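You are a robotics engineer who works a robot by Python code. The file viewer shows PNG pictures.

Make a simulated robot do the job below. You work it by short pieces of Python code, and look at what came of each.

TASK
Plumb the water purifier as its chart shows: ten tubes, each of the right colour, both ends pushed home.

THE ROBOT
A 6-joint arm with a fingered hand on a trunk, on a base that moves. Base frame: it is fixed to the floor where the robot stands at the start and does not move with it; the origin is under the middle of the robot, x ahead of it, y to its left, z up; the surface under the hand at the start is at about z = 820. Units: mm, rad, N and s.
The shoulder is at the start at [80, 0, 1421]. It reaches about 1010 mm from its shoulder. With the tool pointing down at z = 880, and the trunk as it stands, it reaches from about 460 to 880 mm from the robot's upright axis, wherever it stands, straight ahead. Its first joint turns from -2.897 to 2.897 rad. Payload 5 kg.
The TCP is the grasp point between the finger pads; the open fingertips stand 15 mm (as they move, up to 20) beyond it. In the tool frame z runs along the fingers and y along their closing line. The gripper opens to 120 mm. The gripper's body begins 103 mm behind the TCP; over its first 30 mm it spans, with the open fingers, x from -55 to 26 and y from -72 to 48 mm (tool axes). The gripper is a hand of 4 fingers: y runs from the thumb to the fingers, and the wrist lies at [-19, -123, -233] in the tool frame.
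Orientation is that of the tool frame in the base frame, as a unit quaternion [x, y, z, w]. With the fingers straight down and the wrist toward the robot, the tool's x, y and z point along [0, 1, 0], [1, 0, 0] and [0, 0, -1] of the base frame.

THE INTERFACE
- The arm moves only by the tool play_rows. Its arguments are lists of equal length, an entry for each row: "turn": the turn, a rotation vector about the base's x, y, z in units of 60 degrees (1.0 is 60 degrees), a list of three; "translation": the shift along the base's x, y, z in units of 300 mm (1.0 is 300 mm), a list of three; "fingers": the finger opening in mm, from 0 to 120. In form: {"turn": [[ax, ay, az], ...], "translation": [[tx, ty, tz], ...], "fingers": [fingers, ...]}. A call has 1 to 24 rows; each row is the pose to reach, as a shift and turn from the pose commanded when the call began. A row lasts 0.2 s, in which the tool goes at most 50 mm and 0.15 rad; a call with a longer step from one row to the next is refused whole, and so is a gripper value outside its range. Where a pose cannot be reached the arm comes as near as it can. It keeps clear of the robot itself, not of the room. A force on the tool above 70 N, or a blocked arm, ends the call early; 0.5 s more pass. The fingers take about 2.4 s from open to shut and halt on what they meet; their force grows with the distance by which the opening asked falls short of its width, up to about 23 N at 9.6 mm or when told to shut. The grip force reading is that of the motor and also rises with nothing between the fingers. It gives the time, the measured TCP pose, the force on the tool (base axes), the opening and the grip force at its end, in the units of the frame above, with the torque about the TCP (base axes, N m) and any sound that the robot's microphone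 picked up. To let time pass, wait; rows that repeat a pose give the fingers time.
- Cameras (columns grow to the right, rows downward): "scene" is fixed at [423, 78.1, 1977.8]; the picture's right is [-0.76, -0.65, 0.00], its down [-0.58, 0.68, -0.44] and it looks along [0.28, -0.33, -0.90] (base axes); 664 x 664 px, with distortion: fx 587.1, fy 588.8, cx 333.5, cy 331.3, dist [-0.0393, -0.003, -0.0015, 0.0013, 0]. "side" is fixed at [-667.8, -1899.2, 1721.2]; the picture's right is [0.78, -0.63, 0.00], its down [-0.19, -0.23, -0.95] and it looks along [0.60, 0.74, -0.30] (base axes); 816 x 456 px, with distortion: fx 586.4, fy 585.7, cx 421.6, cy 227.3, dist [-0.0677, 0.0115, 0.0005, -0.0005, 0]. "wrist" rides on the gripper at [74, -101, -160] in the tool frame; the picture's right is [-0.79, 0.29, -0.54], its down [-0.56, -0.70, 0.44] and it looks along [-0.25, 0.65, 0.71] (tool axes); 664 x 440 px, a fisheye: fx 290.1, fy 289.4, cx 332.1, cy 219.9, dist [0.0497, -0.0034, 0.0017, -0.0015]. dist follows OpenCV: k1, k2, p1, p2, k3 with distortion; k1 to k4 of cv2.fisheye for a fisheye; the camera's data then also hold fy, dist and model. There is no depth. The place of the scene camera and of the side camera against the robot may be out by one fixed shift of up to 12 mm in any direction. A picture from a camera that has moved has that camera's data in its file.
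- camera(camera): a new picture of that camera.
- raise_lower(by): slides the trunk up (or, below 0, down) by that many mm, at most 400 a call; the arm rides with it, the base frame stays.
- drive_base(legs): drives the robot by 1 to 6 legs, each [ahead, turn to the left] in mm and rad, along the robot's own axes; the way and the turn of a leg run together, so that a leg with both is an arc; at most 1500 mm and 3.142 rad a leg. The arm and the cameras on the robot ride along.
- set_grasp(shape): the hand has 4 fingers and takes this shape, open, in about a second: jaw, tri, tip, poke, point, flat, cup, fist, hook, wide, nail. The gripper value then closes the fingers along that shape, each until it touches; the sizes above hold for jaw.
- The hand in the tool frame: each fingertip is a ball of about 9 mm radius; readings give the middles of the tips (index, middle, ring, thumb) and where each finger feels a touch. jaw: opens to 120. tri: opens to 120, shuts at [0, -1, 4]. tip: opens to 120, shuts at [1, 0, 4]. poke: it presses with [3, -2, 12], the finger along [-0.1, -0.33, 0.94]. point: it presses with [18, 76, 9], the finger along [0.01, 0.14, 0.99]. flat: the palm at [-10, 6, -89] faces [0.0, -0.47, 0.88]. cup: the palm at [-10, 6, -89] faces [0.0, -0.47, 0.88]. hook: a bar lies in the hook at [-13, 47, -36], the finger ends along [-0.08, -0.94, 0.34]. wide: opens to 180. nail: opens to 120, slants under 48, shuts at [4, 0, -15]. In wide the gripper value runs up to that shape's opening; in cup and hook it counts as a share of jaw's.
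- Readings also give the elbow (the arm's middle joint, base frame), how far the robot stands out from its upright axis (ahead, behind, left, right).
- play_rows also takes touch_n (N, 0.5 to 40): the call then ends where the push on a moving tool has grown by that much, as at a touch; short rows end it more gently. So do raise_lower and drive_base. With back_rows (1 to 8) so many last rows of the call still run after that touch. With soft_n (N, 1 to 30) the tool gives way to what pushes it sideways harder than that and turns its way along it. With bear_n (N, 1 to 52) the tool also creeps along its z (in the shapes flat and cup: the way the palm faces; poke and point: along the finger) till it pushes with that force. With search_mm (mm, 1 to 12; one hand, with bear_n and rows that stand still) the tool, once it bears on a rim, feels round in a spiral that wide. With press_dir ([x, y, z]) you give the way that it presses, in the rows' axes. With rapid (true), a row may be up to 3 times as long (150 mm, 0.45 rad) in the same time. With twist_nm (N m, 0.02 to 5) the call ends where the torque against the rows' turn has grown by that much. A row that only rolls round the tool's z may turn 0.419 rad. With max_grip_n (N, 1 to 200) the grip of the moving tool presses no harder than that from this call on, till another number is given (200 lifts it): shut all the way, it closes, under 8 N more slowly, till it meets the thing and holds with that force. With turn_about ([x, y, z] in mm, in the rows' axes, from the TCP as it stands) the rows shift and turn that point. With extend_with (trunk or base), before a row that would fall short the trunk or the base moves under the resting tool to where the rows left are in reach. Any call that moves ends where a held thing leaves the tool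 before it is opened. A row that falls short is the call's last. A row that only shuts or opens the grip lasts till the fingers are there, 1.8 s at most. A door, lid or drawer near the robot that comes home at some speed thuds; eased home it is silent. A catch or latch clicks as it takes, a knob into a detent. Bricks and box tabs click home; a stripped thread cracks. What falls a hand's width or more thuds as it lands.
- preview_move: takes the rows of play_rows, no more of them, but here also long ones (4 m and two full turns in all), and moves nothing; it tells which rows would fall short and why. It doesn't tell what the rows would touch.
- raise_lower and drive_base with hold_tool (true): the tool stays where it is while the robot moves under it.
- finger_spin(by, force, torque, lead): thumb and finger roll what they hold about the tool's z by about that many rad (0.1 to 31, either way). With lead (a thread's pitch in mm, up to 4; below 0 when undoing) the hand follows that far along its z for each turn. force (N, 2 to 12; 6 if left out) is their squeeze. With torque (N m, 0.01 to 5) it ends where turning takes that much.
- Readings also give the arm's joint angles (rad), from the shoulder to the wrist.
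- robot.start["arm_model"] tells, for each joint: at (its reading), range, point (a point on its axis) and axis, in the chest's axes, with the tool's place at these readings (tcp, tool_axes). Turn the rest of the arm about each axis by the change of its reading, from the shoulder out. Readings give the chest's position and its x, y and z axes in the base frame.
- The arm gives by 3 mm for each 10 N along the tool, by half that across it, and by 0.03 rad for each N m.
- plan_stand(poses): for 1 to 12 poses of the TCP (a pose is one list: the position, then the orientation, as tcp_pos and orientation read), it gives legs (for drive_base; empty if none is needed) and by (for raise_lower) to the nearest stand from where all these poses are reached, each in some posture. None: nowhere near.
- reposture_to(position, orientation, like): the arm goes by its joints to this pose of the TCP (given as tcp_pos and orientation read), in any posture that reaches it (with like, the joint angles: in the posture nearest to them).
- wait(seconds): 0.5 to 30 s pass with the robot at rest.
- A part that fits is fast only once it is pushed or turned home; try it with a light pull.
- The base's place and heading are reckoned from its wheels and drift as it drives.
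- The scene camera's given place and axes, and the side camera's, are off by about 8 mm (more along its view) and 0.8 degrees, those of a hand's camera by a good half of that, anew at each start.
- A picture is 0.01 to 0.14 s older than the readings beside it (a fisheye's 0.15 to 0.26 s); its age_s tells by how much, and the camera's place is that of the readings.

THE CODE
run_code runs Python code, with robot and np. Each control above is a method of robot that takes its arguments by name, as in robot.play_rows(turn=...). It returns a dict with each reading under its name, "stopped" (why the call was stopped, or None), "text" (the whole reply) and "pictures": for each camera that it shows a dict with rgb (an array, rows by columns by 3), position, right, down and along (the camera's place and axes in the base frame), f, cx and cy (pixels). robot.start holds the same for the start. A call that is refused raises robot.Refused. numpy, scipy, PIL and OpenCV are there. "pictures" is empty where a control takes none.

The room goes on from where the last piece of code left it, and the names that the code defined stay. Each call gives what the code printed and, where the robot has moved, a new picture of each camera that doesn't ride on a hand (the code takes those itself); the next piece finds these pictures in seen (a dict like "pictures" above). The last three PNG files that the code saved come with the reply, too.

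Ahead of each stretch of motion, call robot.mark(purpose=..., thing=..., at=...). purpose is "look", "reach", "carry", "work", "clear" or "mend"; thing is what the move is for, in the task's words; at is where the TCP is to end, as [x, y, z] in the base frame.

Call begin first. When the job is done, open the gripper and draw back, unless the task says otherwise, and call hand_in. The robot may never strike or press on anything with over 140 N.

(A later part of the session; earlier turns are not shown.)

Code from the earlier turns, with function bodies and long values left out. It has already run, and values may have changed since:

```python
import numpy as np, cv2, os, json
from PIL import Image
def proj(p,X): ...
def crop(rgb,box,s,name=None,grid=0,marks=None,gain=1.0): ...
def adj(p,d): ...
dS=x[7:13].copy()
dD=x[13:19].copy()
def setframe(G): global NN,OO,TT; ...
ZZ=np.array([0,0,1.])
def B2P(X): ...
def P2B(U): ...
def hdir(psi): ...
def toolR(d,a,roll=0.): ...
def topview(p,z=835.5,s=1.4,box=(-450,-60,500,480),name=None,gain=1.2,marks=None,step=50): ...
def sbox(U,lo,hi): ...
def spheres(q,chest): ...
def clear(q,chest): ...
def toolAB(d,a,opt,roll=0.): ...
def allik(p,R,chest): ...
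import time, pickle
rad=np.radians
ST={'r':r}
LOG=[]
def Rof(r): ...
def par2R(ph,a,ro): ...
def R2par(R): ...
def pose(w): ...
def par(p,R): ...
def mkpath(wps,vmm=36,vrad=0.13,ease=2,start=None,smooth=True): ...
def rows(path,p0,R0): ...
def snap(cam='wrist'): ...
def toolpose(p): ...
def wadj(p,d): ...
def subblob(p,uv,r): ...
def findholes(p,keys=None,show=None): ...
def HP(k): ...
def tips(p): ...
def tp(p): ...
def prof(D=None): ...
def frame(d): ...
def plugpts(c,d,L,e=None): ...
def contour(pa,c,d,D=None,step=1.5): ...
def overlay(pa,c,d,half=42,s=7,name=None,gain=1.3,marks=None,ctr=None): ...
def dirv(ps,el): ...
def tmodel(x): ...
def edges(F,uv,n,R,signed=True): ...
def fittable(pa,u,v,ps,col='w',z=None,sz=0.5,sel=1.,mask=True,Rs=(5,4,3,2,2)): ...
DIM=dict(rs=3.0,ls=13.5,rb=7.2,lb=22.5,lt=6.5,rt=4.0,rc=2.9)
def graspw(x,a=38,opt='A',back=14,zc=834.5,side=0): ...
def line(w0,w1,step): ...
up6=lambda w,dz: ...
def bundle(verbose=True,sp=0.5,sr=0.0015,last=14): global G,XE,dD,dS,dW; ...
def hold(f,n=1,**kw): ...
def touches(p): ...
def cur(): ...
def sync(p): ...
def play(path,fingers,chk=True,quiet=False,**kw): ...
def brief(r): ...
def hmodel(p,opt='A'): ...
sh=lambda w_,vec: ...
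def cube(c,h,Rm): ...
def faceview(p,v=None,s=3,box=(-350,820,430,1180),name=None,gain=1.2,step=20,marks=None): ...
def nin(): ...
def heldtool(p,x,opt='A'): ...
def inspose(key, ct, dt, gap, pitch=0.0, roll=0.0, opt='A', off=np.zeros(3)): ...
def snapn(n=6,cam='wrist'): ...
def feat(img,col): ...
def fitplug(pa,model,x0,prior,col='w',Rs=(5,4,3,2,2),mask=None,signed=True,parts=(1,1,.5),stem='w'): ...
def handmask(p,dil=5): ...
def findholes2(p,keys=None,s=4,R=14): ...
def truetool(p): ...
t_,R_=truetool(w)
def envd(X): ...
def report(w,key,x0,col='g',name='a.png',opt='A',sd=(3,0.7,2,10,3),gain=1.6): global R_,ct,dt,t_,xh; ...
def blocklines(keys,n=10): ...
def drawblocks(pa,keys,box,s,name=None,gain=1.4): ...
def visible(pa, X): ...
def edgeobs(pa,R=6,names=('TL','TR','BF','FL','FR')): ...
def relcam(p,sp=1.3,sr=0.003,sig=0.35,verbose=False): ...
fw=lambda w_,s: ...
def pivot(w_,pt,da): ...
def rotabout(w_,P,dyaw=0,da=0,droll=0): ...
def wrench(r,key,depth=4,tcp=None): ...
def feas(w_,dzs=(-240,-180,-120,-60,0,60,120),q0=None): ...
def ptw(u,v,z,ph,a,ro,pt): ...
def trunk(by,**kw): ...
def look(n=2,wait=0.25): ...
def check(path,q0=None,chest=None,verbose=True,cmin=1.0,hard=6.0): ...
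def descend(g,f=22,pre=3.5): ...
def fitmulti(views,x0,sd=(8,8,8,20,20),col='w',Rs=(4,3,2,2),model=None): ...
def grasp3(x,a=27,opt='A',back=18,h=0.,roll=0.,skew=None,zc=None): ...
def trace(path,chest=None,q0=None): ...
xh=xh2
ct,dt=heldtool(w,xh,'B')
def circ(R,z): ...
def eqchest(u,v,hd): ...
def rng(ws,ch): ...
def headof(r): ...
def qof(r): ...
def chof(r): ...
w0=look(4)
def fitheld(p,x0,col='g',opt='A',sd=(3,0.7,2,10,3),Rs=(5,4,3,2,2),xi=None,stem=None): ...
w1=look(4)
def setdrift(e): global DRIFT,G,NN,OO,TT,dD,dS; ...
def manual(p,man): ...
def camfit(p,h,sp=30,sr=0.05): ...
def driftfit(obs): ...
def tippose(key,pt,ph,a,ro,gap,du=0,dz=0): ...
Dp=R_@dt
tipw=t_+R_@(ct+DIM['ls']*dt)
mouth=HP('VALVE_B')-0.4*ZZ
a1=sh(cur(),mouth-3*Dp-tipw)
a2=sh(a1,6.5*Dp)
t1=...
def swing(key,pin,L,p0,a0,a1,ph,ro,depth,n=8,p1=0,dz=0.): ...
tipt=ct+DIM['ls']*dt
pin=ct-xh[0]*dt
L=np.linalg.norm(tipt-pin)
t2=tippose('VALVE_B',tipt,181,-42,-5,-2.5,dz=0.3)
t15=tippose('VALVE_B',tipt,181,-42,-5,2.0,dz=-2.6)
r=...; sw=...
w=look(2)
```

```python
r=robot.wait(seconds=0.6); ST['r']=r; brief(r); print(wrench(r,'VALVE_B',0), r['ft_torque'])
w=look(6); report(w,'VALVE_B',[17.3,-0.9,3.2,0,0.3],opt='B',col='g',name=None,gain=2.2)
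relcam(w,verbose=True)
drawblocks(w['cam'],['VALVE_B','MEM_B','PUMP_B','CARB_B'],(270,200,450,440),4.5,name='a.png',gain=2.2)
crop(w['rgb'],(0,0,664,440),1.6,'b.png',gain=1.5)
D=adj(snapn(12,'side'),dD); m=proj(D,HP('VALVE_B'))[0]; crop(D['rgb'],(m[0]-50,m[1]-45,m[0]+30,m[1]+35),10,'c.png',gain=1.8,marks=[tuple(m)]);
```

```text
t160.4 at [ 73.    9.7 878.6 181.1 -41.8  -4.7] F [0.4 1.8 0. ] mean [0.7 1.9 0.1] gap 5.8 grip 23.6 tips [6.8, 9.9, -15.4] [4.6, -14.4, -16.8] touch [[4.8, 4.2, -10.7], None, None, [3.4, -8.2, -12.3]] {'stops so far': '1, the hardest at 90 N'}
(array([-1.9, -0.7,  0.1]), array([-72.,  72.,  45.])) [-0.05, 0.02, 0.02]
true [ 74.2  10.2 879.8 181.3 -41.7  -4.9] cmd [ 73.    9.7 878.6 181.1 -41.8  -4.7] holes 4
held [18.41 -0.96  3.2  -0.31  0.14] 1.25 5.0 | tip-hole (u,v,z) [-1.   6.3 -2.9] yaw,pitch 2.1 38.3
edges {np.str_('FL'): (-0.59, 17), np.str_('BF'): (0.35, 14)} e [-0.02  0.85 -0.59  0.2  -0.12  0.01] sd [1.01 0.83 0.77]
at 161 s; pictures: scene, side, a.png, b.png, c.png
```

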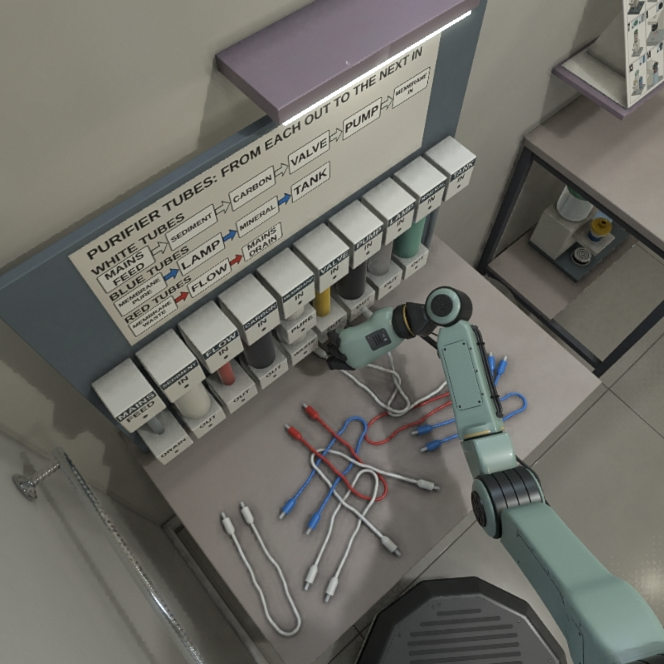

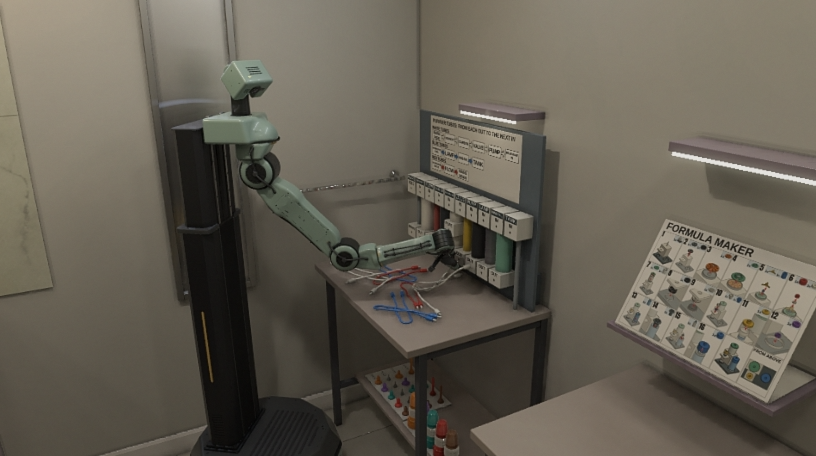

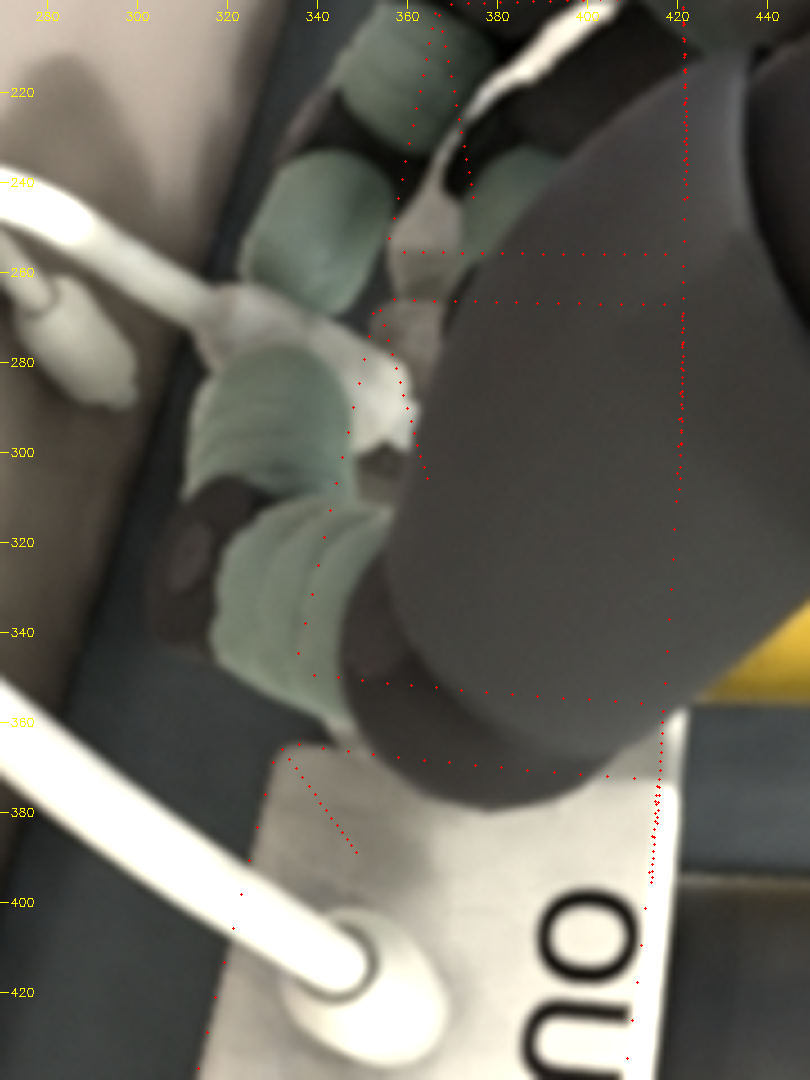

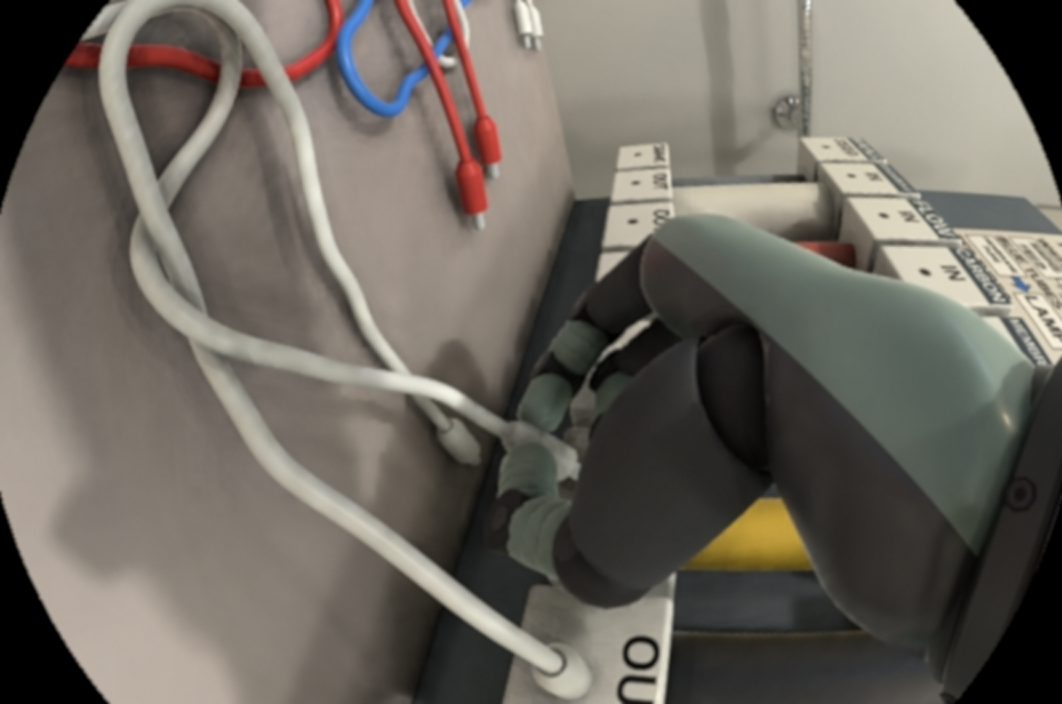

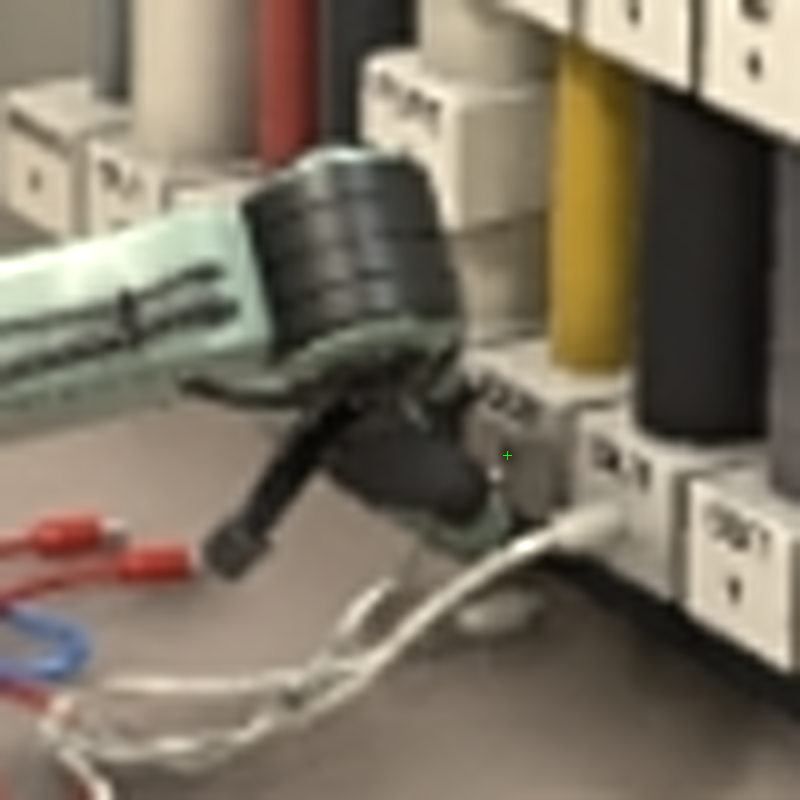

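```python
ST['cmd']=w['true']
r=play(np.r_[line(cur(),up6(cur(),3.5),1.2),[up6(cur(),3.5)]*2],0,chk=False)
r=play(line(cur(),sh(cur(),6*nin()+1.5*ZZ),1.0),0,touch_n=2.5,chk=False)
w=look(3); report(w,'VALVE_B',[17.8,-0.9,3.2,0,0.3],opt='B',col='g',name='a.png',gain=2.2);
```

```text
t162.0 at [ 72.7  10.  882.6 181.1 -41.8  -4.7] F [-0.4  0.8  0.1] mean [-0.1  0.7  0.2] gap 5.7 grip 22.9 tips [6.8, 9.9, -15.4] [4.6, -14.4, -16.8] touch [[3.8, 5.3, -11.3], None, None, [4.1, -9.4, -11.8]] {'stops so far': '1, the hardest at 90 N'}
t163.2 at [ 73.9   9.6 882.7 181.1 -41.8  -4.7] F [0.7 1.3 0.5] gap 5.7 grip 23.0 tips [6.8, 9.9, -15.4] [4.5, -16.3, -16.9] touch [[6.2, 4.6, -11.5], None, None, [5.0, -9.0, -11.6]] STOP stopped in row 4: the force on the tool changed by as much as was asked; the commanded pose now lies on the ro {'stops so far': '1, the hardest at 90 N'}
true [ 73.8   9.5 882.9 181.3 -41.8  -4.9] cmd [ 73.9   9.6 882.7 181.1 -41.8  -4.7] holes 4
held [17.81 -0.85  2.91 -1.94  0.56] 0.67 3.0 | tip-hole (u,v,z) [-0.7  6.9  0.8] yaw,pitch 1.8 39.5
at 163 s; pictures: scene, side, a.png
```

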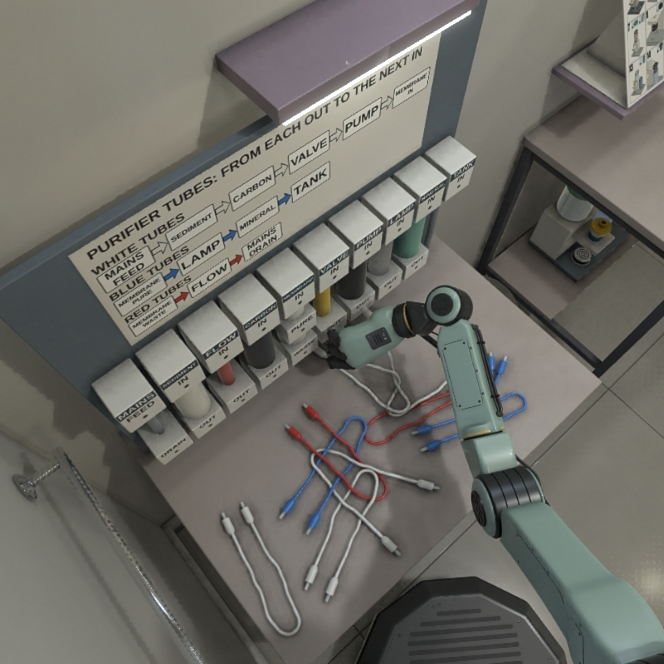

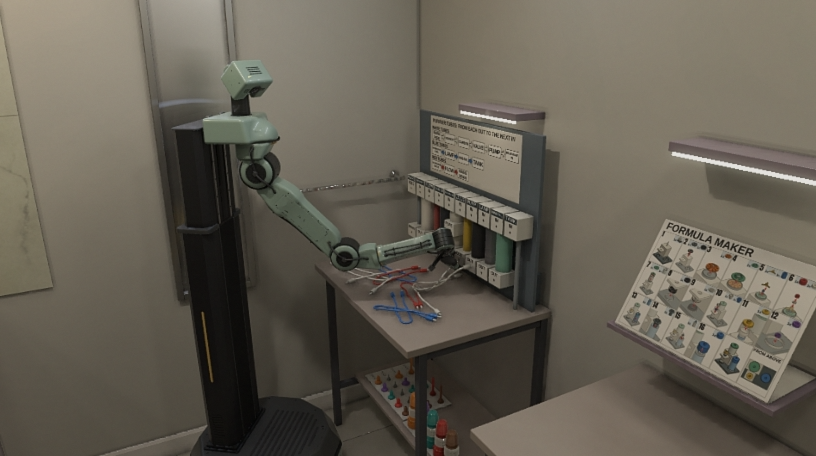

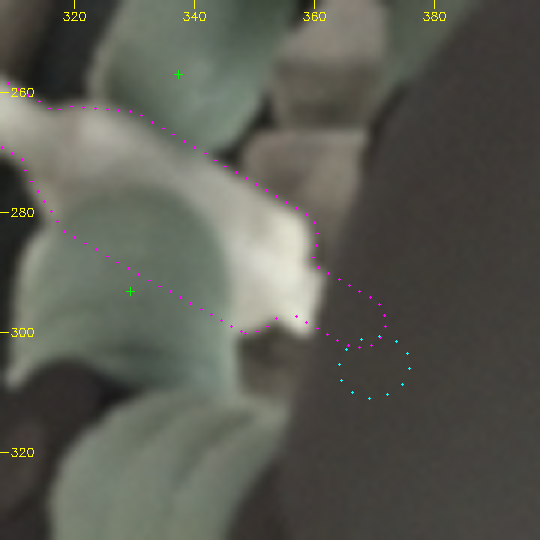

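```python
w=look(8)
ims=[]
for yaw,sdy in ((0.5,0.3),(5,0.3),(9,0.3),(5,15)):
    ims.append(report(w,'VALVE_B',[17.8,-0.5,3.0,yaw,yaw],opt='B',col='w',name=None,gain=2.2,sd=(4,1,3,20,sdy)))
Image.fromarray(np.vstack([np.hstack(ims[:2]),np.hstack(ims[2:])])).save('a.png')
for p,x0 in ((w0,[19.4,-0.2,0,22,0.6]),(w1,[19.4,-0.2,1,12,0.6])):
    for yaw in (0,4,8):
        x0[4]=yaw; x,inf,_=fitheld(p,x0,col='w',opt='B',sd=(4,1,3,20,0.3)); print(x,inf['rms'],inf['W'])
```

```text
true [ 73.8   9.6 882.9 181.3 -41.8  -4.9] cmd [ 73.9   9.6 882.7 181.1 -41.8  -4.7] holes 4
held [17.82 -0.76  3.85 -0.62  0.5 ] 0.49 11.0 | tip-hole (u,v,z) [-0.9  5.8 -0.4] yaw,pitch 1.7 38.6
held [18.89 -0.97  4.27  4.6   4.99] 0.62 12.0 | tip-hole (u,v,z) [-3.5  3.3 -2.4] yaw,pitch -3.2 34.8
held [19.49 -1.09  3.84 10.68  8.97] 1.09 18.0 | tip-hole (u,v,z) [-5.9  1.7 -4.8] yaw,pitch -7.6 29.9
held [18.15 -0.54  2.72  3.85 -0.21] 0.68 10.0 | tip-hole (u,v,z) [-0.8  4.9 -1.4] yaw,pitch 2.1 35.1
[19.47 -0.24 -0.13 19.23 -0.  ] 0.57 18.0
[20.57 -0.24 -1.52 26.94  3.98] 0.53 12.0
[20.61 -0.44 -1.45 29.93  7.95] 1.22 11.0
[19.26 -0.41  1.52 11.54 -0.01] 0.86 22.0
[20.76 -0.37  0.18 20.91  3.98] 0.73 14.0
[20.88 -0.56 -0.32 22.99  7.96] 1.21 19.0
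at 163 s; pictures: a.png
```

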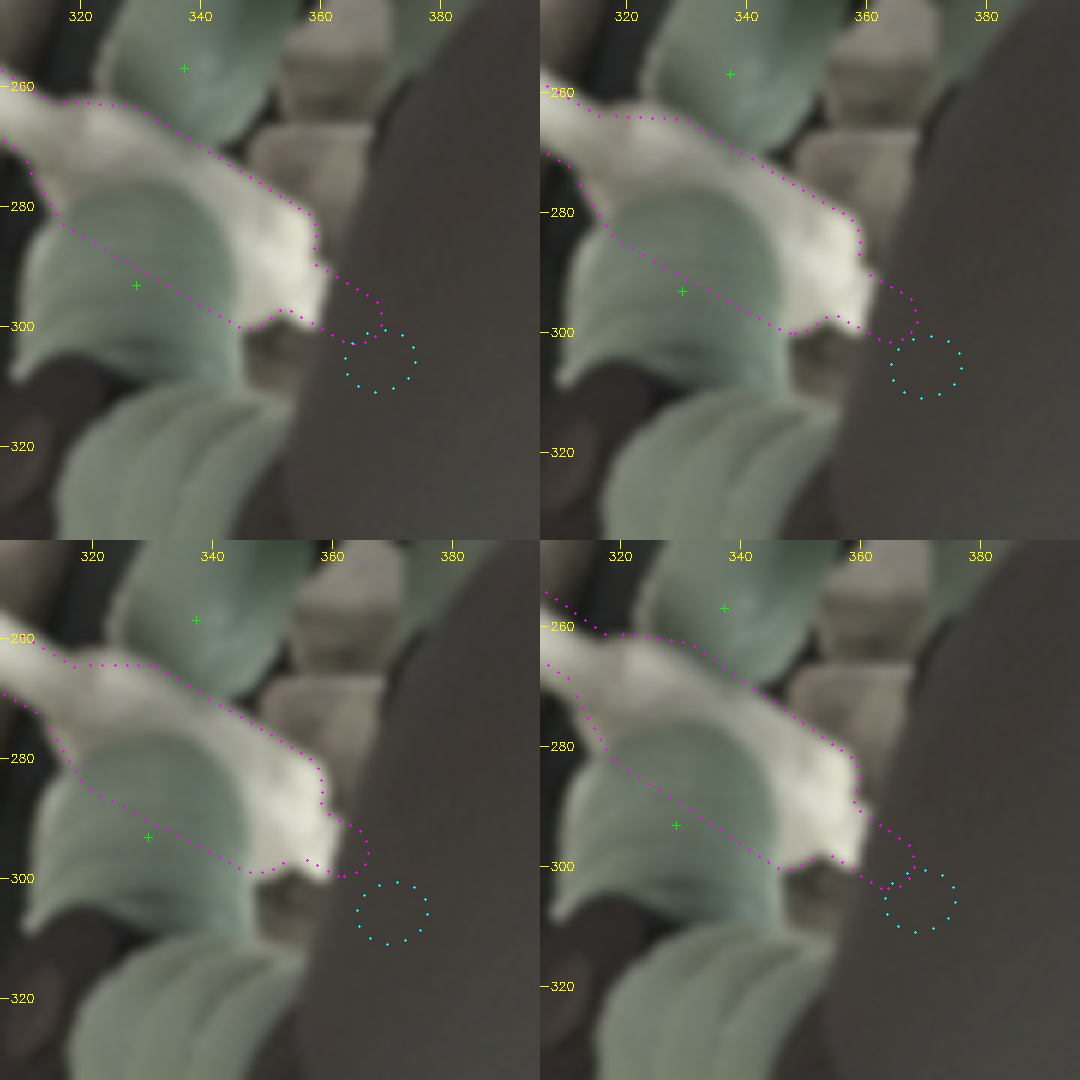

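```python
report(w,'VALVE_B',[17.8,-0.5,3.0,5,5],opt='B',col='w',name=None,sd=(4,1,3,20,0.3))
tipw=t_+R_@(ct+DIM['ls']*dt); cp=w['cam']['position']; dr=tipw-cp; lam=((HP('VALVE_B')-1.2*nin()-cp)@nin())/(dr@nin()); tipr=cp+lam*dr
off=B2P(tipr)-B2P(HP('VALVE_B')); print('tip on face at',off,'further along ray by',(lam-1)*np.linalg.norm(dr))
tipt=R_.T@(tipr-t_); print(tipt)
ST['cmd']=w['true']; c0=cur()
a1=sh(c0,-2*nin()); a2=sh(a1,-off[0]*np.cross(nin(),ZZ)+(-off[2]-1.5)*ZZ); a3=sh(a2,6*nin()+2*ZZ)
r=play(np.r_[[a1],line(a1,a2,2.5)],0,chk=False)
r=play(line(a2,a3,1.0),0,touch_n=2.5,chk=False)
w=look(3); report(w,'VALVE_B',xh,opt='B',col='w',name='a.png',gain=2.2,sd=(4,1,3,20,0.3));
```

```text
held [18.89 -0.97  4.27  4.6   4.99] 0.62 12.0 | tip-hole (u,v,z) [-3.5  3.3 -2.4] yaw,pitch -3.2 34.8
tip on face at [-4.68  1.19 -2.86] further along ray by 2.442617068302376
[-27.66  -0.19  -7.47]
t164.1 at [ 79.3  11.9 884.9 181.2 -41.7  -4.7] F [0.5 0.3 0.4] gap 5.1 grip 23.1 tips [4.8, 10.0, -14.7] [5.0, -15.4, -15.1] touch [[4.4, 4.1, -11.9], None, None, [3.2, -9.4, -9.6]] {'stops so far': '1, the hardest at 90 N'}
t165.4 at [ 77.7  11.4 883.5 180.9 -41.8  -4.7] F [0.4 0.1 0.5] gap 4.4 grip 23.4 tips [4.8, 10.0, -14.7] [5.0, -15.4, -15.1] touch [[5.0, 3.8, -10.9], None, None, [4.2, -8.9, -9.3]] STOP stopped in row 4: the force on the tool changed by as much as was asked; the commanded pose now lies on the ro {'stops so far': '1, the hardest at 90 N'}
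true [ 79.   11.1 884.2 181.2 -41.7  -4.9] cmd [ 77.7  11.4 883.5 180.9 -41.8  -4.7] holes 4
held [19.18 -1.3   4.46  9.75  4.98] 0.95 28.0 | tip-hole (u,v,z) [ 1.2  1.7 -4.3] yaw,pitch -3.5 30.5
at 166 s; pictures: scene, side, a.png
```

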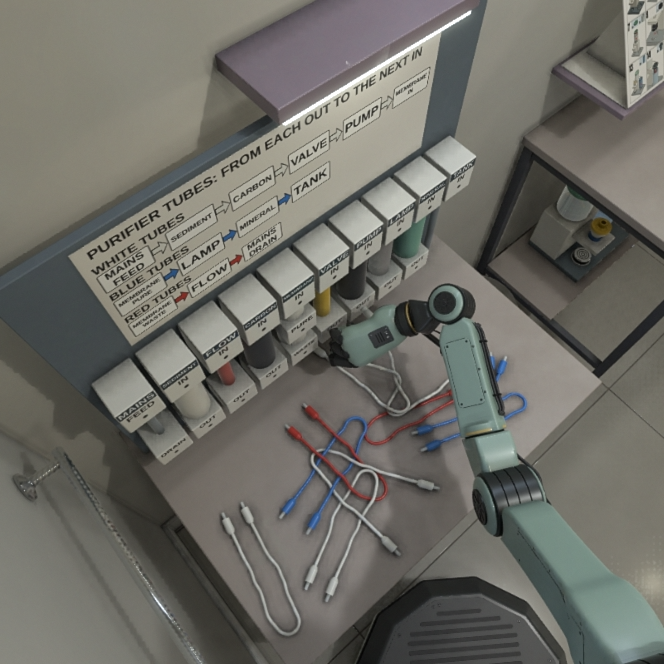

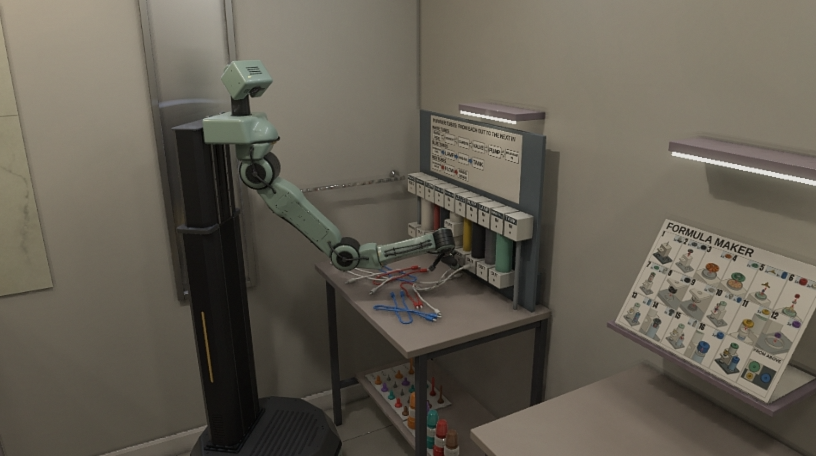

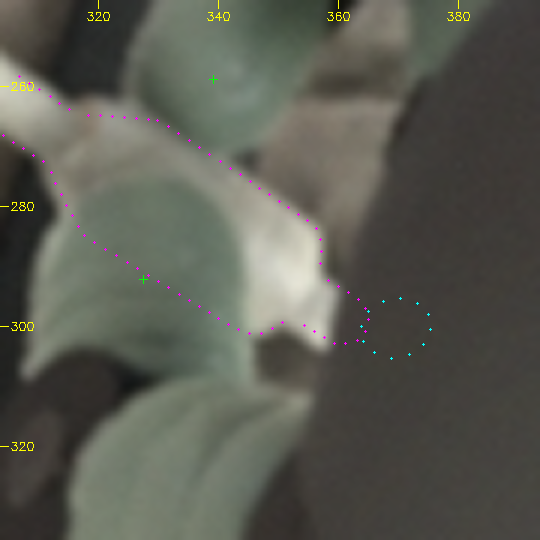

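```python
r=hold(0,1,max_grip_n=9)
for l in LOG:
    if l.get('shape')=='nail' and l['grasp_force']>3 and l.get('touch'):
        T=np.array(l['fingertips']); tc=l['touch']
        print(l['time'],np.r_[B2P(l['tcp_pos']),R2par(Rof(l))].round(0).astype(int).tolist(),l['finger_gap'],l['grasp_force'],T[0].tolist(),T[3].tolist(),tc[0],tc[3],'M' if tc[1] else '',round(float(-np.array(l['wrist_force'])@NN),1))
```

```text
t166.8 at [ 79.3  11.8 882.9 180.9 -41.8  -4.7] F [ 0.3  2.6 -0.3] mean [0.3 2.  0.4] gap 4.1 grip 10.0 tips [4.8, 10.0, -14.7] [4.2, -14.9, -16.4] touch [[1.9, 4.7, -9.2], None, None, [3.0, -8.5, -8.2]] {'stops so far': '1, the hardest at 90 N'}
44.2 [70, 90, 848, 85, 27, 0] 10.0 3.3 [5.0, 13.1, -15.5] [2.9, -17.1, -16.3] [4.4, 5.4, -13.7] [3.6, -9.2, -14.9]  -0.5
45.1 [71, 90, 848, 85, 27, 0] 8.9 5.4 [4.6, 11.9, -15.4] [2.9, -17.1, -16.3] [4.4, 5.1, -15.2] [2.4, -9.0, -15.8]  0.2
49.1 [172, 37, 898, -2, 25, 0] 6.8 4.7 [5.7, 11.2, -13.9] [3.3, -16.0, -17.3] [1.4, 4.6, -9.8] [4.0, -8.8, -12.2]  -0.2
53.2 [175, 29, 898, -2, 19, -3] 6.9 4.9 [5.7, 11.2, -13.9] [3.4, -15.7, -15.3] [1.3, 4.7, -9.0] [4.3, -9.0, -12.5]  0.7
55.7 [176, 22, 897, -1, 19, -3] 6.5 6.1 [5.7, 11.2, -13.9] [2.9, -16.7, -15.9] [1.1, 5.2, -7.7] [0.2, -9.8, -7.7]  0.1
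57.1 [175, 21, 897, -2, 23, -3] 7.1 8.7 [5.7, 11.2, -13.9] [2.9, -16.7, -15.9] [-0.1, 4.7, -8.4] [-0.1, -8.7, -8.8]  0.9
58.1 [175, 18, 896, -2, 25, -3] 7.2 5.0 [5.7, 11.2, -13.9] [3.3, -16.6, -17.8] [0.6, 5.1, -8.1] [0.3, -8.6, -10.4]  1.3
59.2 [177, 19, 895, -2, 27, -3] 6.8 11.3 [6.6, 9.9, -14.5] [3.3, -16.6, -17.8] [0.3, 5.0, -8.3] [0.9, -9.0, -9.5]  3.7
59.9 [175, 19, 896, -1, 28, -3] 6.7 11.8 [6.6, 9.9, -14.5] [3.0, -16.4, -16.5] [1.2, 4.5, -7.4] [1.3, -8.8, -9.0]  6.3
60.8 [175, 17, 898, -1, 28, -3] 6.3 11.4 [6.6, 9.9, -14.5] [3.0, -16.4, -16.5] [1.2, 4.3, -7.0] [2.0, -9.5, -9.2]  3.7
61.7 [175, 16, 902, -1, 28, -3] 6.2 11.9 [6.6, 9.9, -14.5] [3.0, -16.4, -16.5] [0.9, 4.3, -7.5] [1.1, -7.9, -8.3]  3.2
62.6 [178, 16, 901, -1, 28, -3] 6.2 11.3 [6.6, 9.9, -14.5] [3.0, -16.4, -16.5] [0.8, 4.0, -8.3] [1.1, -8.7, -8.8]  4.6
63.7 [176, 14, 901, -1, 28, -3] 6.2 12.4 [6.6, 9.9, -14.5] [3.0, -16.4, -16.5] [0.6, 4.4, -7.4] [1.2, -8.9, -9.6]  4.2
64.6 [176, 11, 901, -1, 28, -3] 5.7 11.6 [6.4, 9.8, -15.1] [3.1, -15.4, -16.6] [0.9, 3.5, -7.2] [3.3, -9.0, -9.6]  4.0
65.6 [177, 8, 902, -1, 28, -3] 5.7 12.0 [6.4, 9.8, -15.1] [3.1, -15.4, -16.6] [1.6, 4.4, -7.9] [3.4, -10.3, -8.9]  5.2
66.5 [177, 6, 901, -1, 28, -3] 5.7 12.0 [6.4, 9.8, -15.1] [3.1, -15.4, -16.6] [1.8, 3.8, -8.4] [3.2, -10.1, -8.9]  6.4
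69.5 [176, 16, 894, -1, 30, -2] 8.4 22.9 [5.3, 12.6, -14.2] [3.1, -16.3, -16.9] [5.7, 5.9, -15.6] [3.0, -9.3, -18.1]  -1.1
71.9 [177, 17, 893, -2, 30, -2] 8.9 23.2 [5.3, 12.6, -14.2] [1.9, -15.1, -18.0] [5.6, 5.9, -16.2] [2.9, -9.1, -17.6]  5.4
73.1 [178, 13, 893, -2, 30, -2] 9.3 23.5 [5.3, 12.6, -14.2] [-0.2, -14.3, -17.8] [4.5, 5.7, -15.5] [2.2, -8.2, -18.4]  17.1
74.0 [176, 11, 894, -2, 30, -2] 9.4 22.9 [5.3, 12.6, -14.2] [-1.4, -14.9, -17.9] [3.8, 6.3, -15.2] [0.2, -8.3, -19.6]  19.9
74.9 [177, 9, 892, -2, 30, -2] 9.4 23.3 [5.3, 12.6, -14.2] [-1.6, -15.4, -19.0] [5.4, 6.2, -16.1] [-0.9, -7.3, -19.2]  22.2
76.0 [176, 12, 893, -2, 30, -2] 8.2 22.9 [5.3, 12.6, -14.2] [-1.1, -15.6, -17.8] [5.5, 5.7, -16.1] [-0.6, -8.0, -19.4]  4.5
76.9 [175, 12, 894, -1, 30, -2] 7.7 22.9 [5.3, 12.6, -14.2] [0.1, -15.5, -18.7] [6.2, 6.5, -14.8] [1.0, -9.3, -17.5]  -2.4
77.6 [176, 13, 894, -2, 30, -2] 7.2 23.0 [5.0, 11.7, -14.3] [0.1, -15.2, -17.1] [6.0, 6.3, -15.3] [0.8, -7.5, -17.7]  -8.2
78.5 [176, 21, 895, -2, 30, -2] 7.5 23.0 [5.6, 11.8, -15.2] [0.3, -14.7, -18.0] [5.3, 6.8, -16.1] [0.1, -8.1, -17.7]  0.5
79.7 [174, 20, 895, -5, 30, -2] 8.0 23.2 [5.6, 11.8, -15.2] [0.3, -14.7, -18.0] [4.9, 5.4, -16.4] [1.1, -8.4, -18.2]  0.5
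80.5 [175, 16, 895, -5, 30, -2] 8.0 23.0 [5.6, 11.8, -15.2] [0.3, -14.7, -18.0] [5.2, 6.3, -16.4] [1.0, -8.3, -18.0]  3.4
81.6 [175, 13, 894, -5, 30, -2] 8.0 23.2 [5.6, 11.8, -15.2] [0.3, -14.7, -18.0] [5.6, 5.8, -15.9] [1.3, -8.0, -19.0]  2.7
82.7 [175, 12, 895, -5, 30, -2] 8.1 22.1 [5.6, 11.8, -15.2] [-1.1, -14.4, -17.6] [5.4, 5.6, -16.1] [-0.1, -7.7, -19.4]  9.3
83.8 [174, 7, 894, -5, 30, -2] 8.1 23.0 [5.6, 11.8, -15.2] [-1.1, -14.4, -17.6] [4.4, 6.9, -15.7] [0.0, -8.0, -19.4]  8.5
84.5 [174, 7, 893, -5, 30, -2] 8.1 23.2 [5.6, 11.8, -15.2] [-1.1, -14.4, -17.6] [5.1, 7.5, -15.8] [0.1, -8.3, -18.7]  8.9
85.8 [173, 10, 893, -5, 30, -2] 7.4 22.9 [5.5, 12.4, -13.9] [1.6, -15.2, -17.9] [4.6, 7.1, -14.8] [2.2, -7.8, -17.3]  -7.3
87.3 [175, 6, 892, -5, 30, -2] 8.7 22.9 [4.7, 12.0, -15.4] [-0.6, -14.2, -17.9] [4.9, 6.4, -15.8] [0.0, -7.8, -19.2]  15.1
107.7 [354, 83, 821, 86, -35, 0] 9.7 5.2 [5.2, 12.1, -15.4] [2.1, -16.2, -16.5] [4.3, 5.7, -9.8] [3.0, -8.2, -12.7]  -0.6
108.4 [354, 83, 822, 86, -35, 0] 8.2 22.7 [6.6, 11.6, -14.0] [1.6, -16.5, -17.4] [3.0, 6.6, -8.8] [0.7, -8.8, -9.5]  0.3
113.9 [35, 68, 823, 197, -30, 0] 6.2 15.0 [5.0, 12.5, -13.6] [2.5, -15.1, -16.8] [1.8, 6.4, -7.7] [-0.9, -9.1, -9.7]  -0.6
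132.5 [318, 93, 824, 101, 0, -10] 10.5 5.7 [5.1, 12.1, -15.0] [3.4, -16.9, -17.2] [4.2, 5.5, -12.9] [4.5, -8.7, -15.3]  -0.1
133.2 [318, 93, 824, 101, 0, -10] 7.3 22.4 [5.0, 11.7, -13.9] [3.2, -16.5, -16.6] [1.6, 4.3, -10.0] [0.3, -8.6, -11.5]  0.5
136.5 [107, 89, 967, 172, -19, -2] 6.8 23.2 [5.1, 10.9, -13.8] [3.2, -16.5, -16.6] [3.0, 6.1, -10.9] [2.4, -9.4, -13.0]  -1.0
137.9 [89, 62, 903, 176, -20, -5] 6.6 22.8 [5.1, 10.9, -13.8] [3.2, -16.5, -16.6] [3.7, 4.1, -12.6] [2.4, -8.9, -14.1]  -0.1
153.7 [76, 20, 893, 180, -22, -5] 6.1 23.0 [5.6, 9.7, -15.6] [2.6, -16.6, -17.4] [4.1, 3.7, -11.8] [4.1, -9.6, -13.9]  0.3
154.9 [74, 18, 894, 180, -22, -5] 6.0 23.3 [5.6, 9.7, -15.6] [2.6, -16.6, -17.4] [4.4, 3.8, -11.8] [4.3, -9.5, -13.8]  0.5
156.2 [76, 9, 880, 181, -42, -5] 6.2 23.0 [5.6, 9.7, -15.6] [3.7, -16.1, -17.3] [4.1, 4.4, -11.4] [4.2, -9.4, -13.2]  3.4
159.1 [75, 10, 880, 181, -42, -5] 5.8 23.7 [6.8, 9.9, -15.4] [3.7, -16.1, -17.3] [5.2, 4.0, -11.9] [4.2, -9.5, -12.4]  1.5
162.0 [73, 10, 883, 181, -42, -5] 5.7 22.9 [6.8, 9.9, -15.4] [4.6, -14.4, -16.8] [3.8, 5.3, -11.3] [4.1, -9.4, -11.8]  0.8
163.2 [74, 10, 883, 181, -42, -5] 5.7 23.0 [6.8, 9.9, -15.4] [4.5, -16.3, -16.9] [6.2, 4.6, -11.5] [5.0, -9.0, -11.6]  1.3
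164.1 [79, 12, 885, 181, -42, -5] 5.1 23.1 [4.8, 10.0, -14.7] [5.0, -15.4, -15.1] [4.4, 4.1, -11.9] [3.2, -9.4, -9.6]  0.3
165.4 [78, 11, 884, 181, -42, -5] 4.4 23.4 [4.8, 10.0, -14.7] [5.0, -15.4, -15.1] [5.0, 3.8, -10.9] [4.2, -8.9, -9.3]  0.1
166.8 [79, 12, 883, 181, -42, -5] 4.1 10.0 [4.8, 10.0, -14.7] [4.2, -14.9, -16.4] [1.9, 4.7, -9.2] [3.0, -8.5, -8.2]  2.6
at 167 s; pictures: scene, side
```

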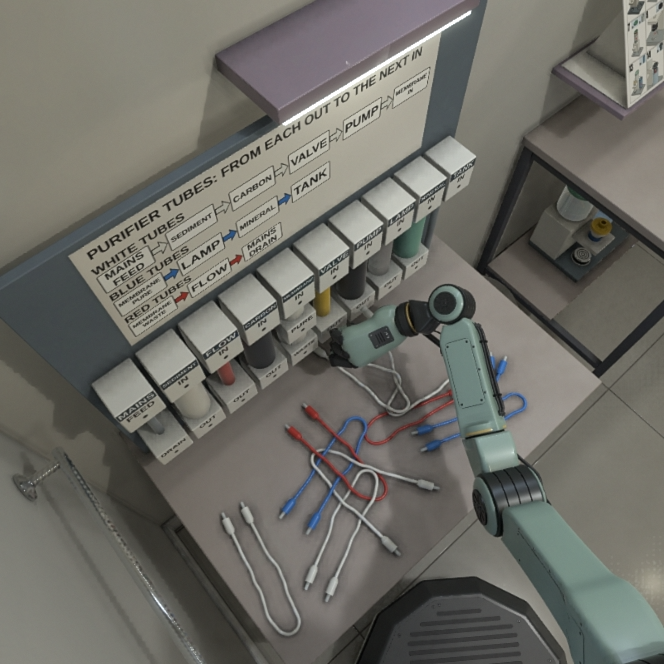

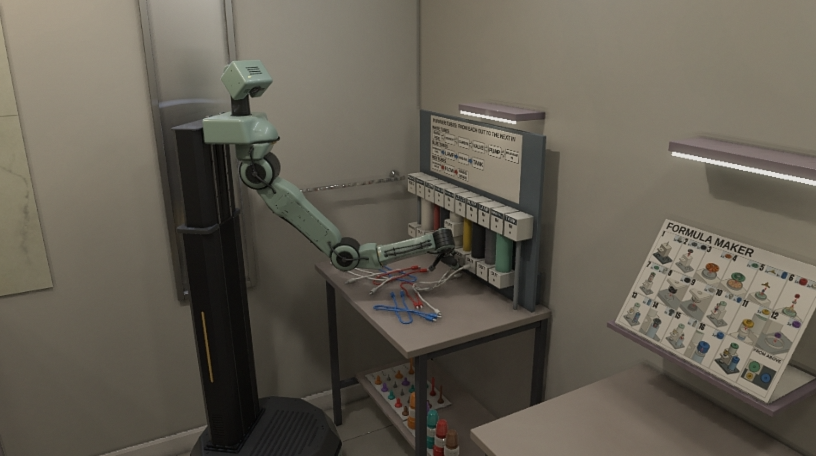

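```python
def onface(w,key,g=1.2):
    tipw=t_+R_@(ct+DIM['ls']*dt); cp=w['cam']['position']; dr=tipw-cp; lam=((HP(key)-g*nin()-cp)@nin())/(dr@nin()); tipr=cp+lam*dr
    off=B2P(tipr)-B2P(HP(key)); print('tip on face at',off.round(1),'further along ray by',round((lam-1)*np.linalg.norm(dr),1)); return off
UU=np.cross(nin(),ZZ)
w=look(4); report(w,'VALVE_B',xh,opt='B',col='w',name='a.png',gain=2.2,sd=(4,1,3,20,2)); off=onface(w,'VALVE_B')
ST['cmd']=w['true']; c0=cur()
a1=sh(c0,-2*nin()); a2=sh(a1,-off[0]*UU+(-off[2]-0.7)*ZZ); a3=sh(a2,7*nin()+1.5*ZZ)
r=play(np.r_[[a1],line(a1,a2,2.5)],0,chk=False)
r=play(line(a2,a3,1.0),0,touch_n=2.5,chk=False)
w=look(3); report(w,'VALVE_B',xh,opt='B',col='w',name='b.png',gain=2.2,sd=(4,1,3,20,2)); off=onface(w,'VALVE_B')
```

```text
true [ 79.1  11.5 884.3 181.2 -41.7  -4.9] cmd [ 79.3  11.8 882.9 180.9 -41.8  -4.7] holes 4
held [17.28 -1.43  5.57  7.9   5.1 ] 0.51 24.0 | tip-hole (u,v,z) [ 1.3  3.6 -4.4] yaw,pitch -3.5 32.1
tip on face at [-0.2  1.2 -5. ] further along ray by 2.9
t167.9 at [ 79.3  13.2 885.6 181.  -41.8  -4.8] F [ 0.   0.1 -0.4] gap 0.0 grip 8.9 tips [5.9, 4.7, -14.3] [4.0, -9.3, -17.7] STOP stopped in row 3: the held thing left the tool; the commanded pose is now the measured one {'stops so far': '1, the hardest at 90 N'}
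t169.8 at [ 79.3   4.7 891.3 181.  -41.8  -4.8] F [ 0.3 -0.   0.7] gap 0.0 grip 8.8 tips [6.4, 5.3, -14.6] [4.0, -9.3, -17.7] {'stops so far': '1, the hardest at 90 N'}
true [ 78.1   6.6 890.4 181.3 -41.8  -4.9] cmd [ 79.2   6.5 890.1 181.2 -41.7  -4.9] holes 4
held [17.28 -1.43  5.57  7.9   5.1 ] 0.0 0.0 | tip-hole (u,v,z) [-0.1 -0.3  1.8] yaw,pitch -3.5 32.1
tip on face at [0.8 1.2 2.1] further along ray by -1.8
at 170 s; pictures: scene, side, a.png, b.png
```

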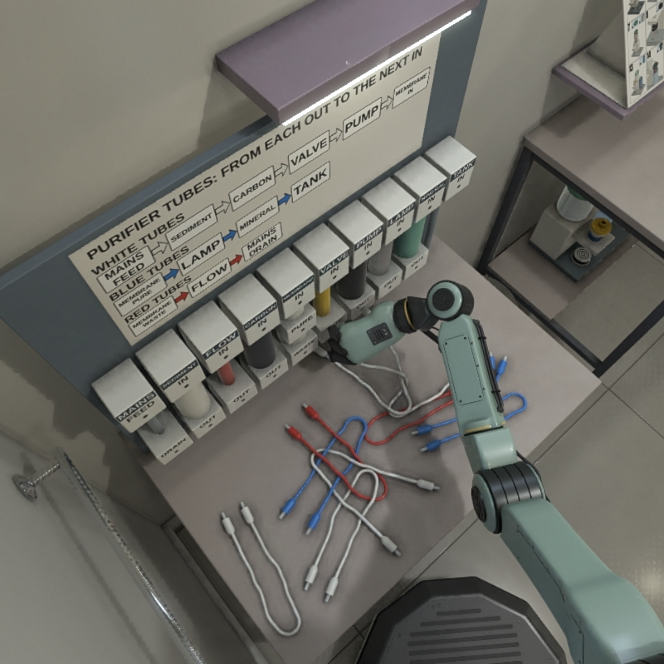

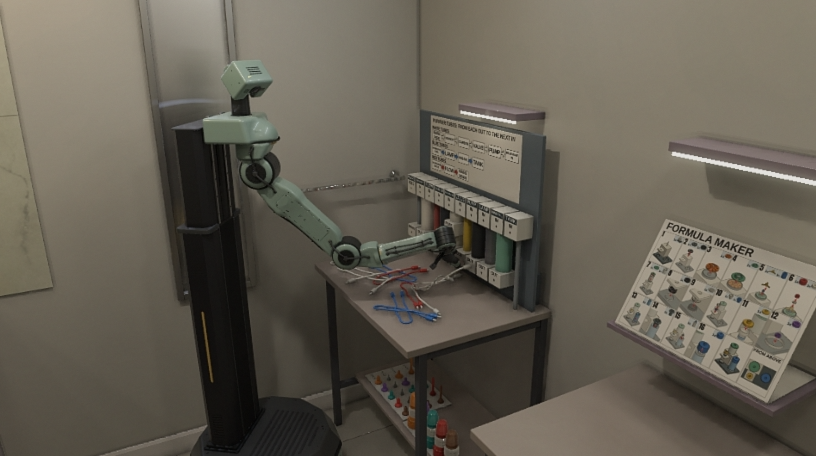

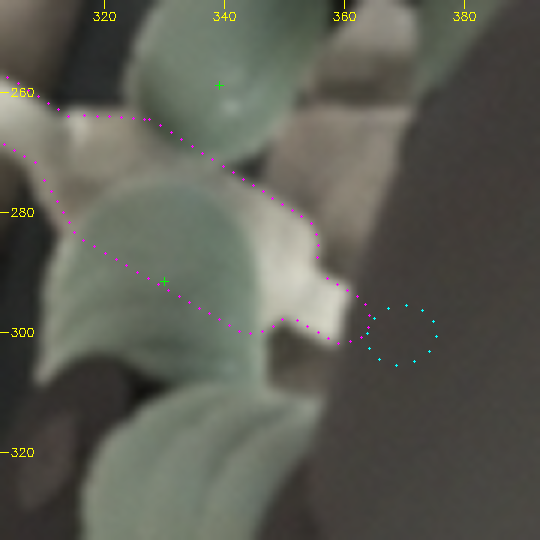

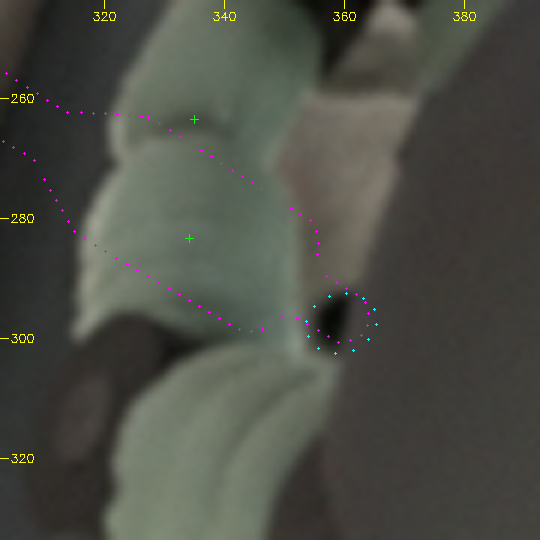

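```python
time.sleep(0.5); w=look(4); crop(w['rgb'],(0,0,664,440),1.6,'a.png',gain=1.5)
topview(w['cam'],z=827,s=3,box=(-80,-80,250,250),name='b.png',gain=1.8,step=20);
```

```text
true [ 78.2   6.7 890.4 181.3 -41.8  -4.9] cmd [ 79.2   6.5 890.1 181.2 -41.7  -4.9] holes 4
at 170 s; pictures: a.png, b.png
```

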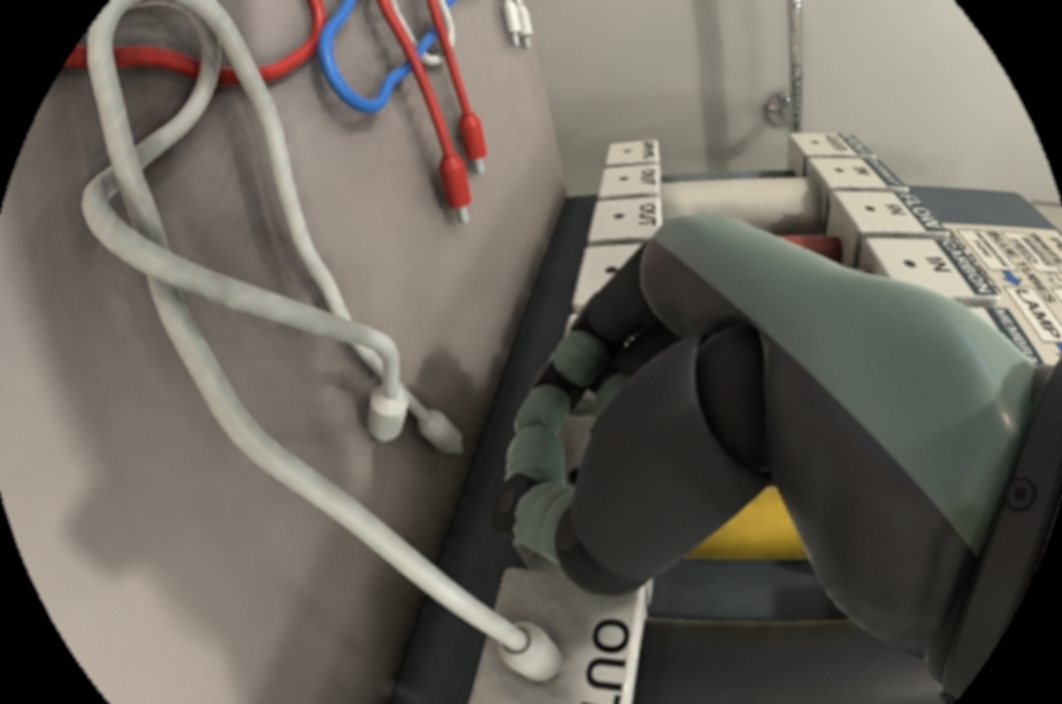

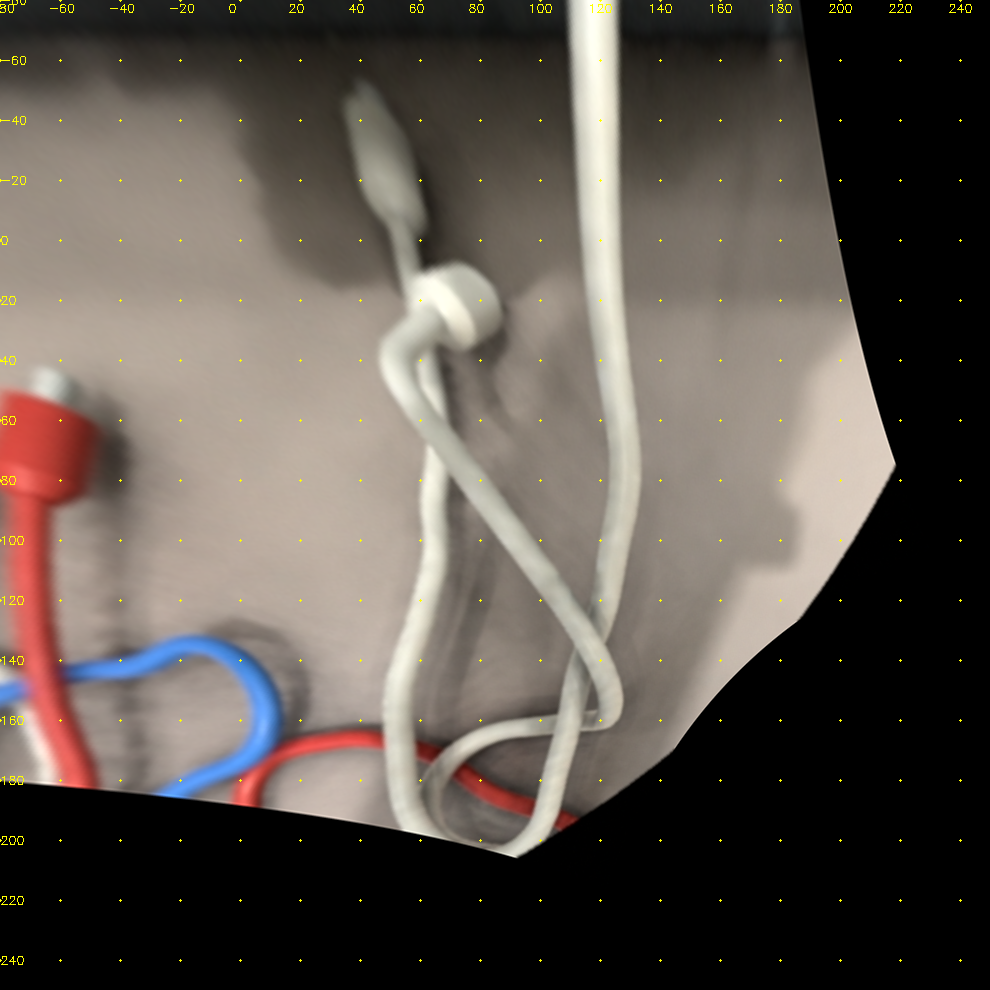

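```python
wB0=w; ST['cmd']=w['true']
robot.mark(purpose='mend',thing='white plug that slipped: draw back to grip it anew',at=P2B([100,110,990]).round().tolist())
p1=mkpath([fw(up6(cur(),4),-35),[100,110,910,140,-10,0]],vmm=36); 
r=play(p1,np.minimum(24,np.arange(1,len(p1)+1)*6.),max_grip_n=200)
w=look(3); wB1=w
r=trunk(90)
w=look(4); wB2=w; S=adj(snapn(8,'scene'),dS); D=adj(snapn(10,'side'),dD)
crop(wB1['rgb'],(0,0,664,440),1.5,'a.png',gain=1.3); crop(w['rgb'],(0,0,664,440),1.5,'b.png',gain=1.3)
m=proj(D,P2B([90,80,860]))[0]; crop(D['rgb'],(m[0]-60,m[1]-45,m[0]+50,m[1]+45),8,'c.png',gain=1.6);
```

```text
rows 10 ik True margin (0.21, 4, 9) hard (40.7, 11, 'front', 0) fingers (18.0, 20, 'front', 0) dq 0.14 q_end [ 0.63  0.54  1.63  0.61 -1.8  -1.16]
t172.2 at [101.  108.2 909.9 140.3 -10.1   0.2] F [ 0.7 -0.8 -0.6] gap 23.5 grip 0.0 tips [4.0, 21.3, -14.2] [3.3, -22.0, -16.1] {'stops so far': '1, the hardest at 90 N'}
true [102.2 109.6 909.9 140.3 -10.1  -0.1] cmd [100. 110. 910. 140. -10.   0.] holes 7
t173.9 at [ 101.2  108.1 1000.7  140.5  -10.1    0.2] F [-0.2  0.9  0.1] gap 23.5 grip 0.0 tips [4.0, 21.3, -14.2] [3.3, -22.0, -16.1] {'stops so far': '1, the hardest at 90 N'}
true [102.1 110.1 999.7 140.4 -10.1  -0. ] cmd [ 100.  110. 1000.  140.  -10.    0.] holes 7
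at 174 s; pictures: scene, side, a.png, b.png, c.png
```

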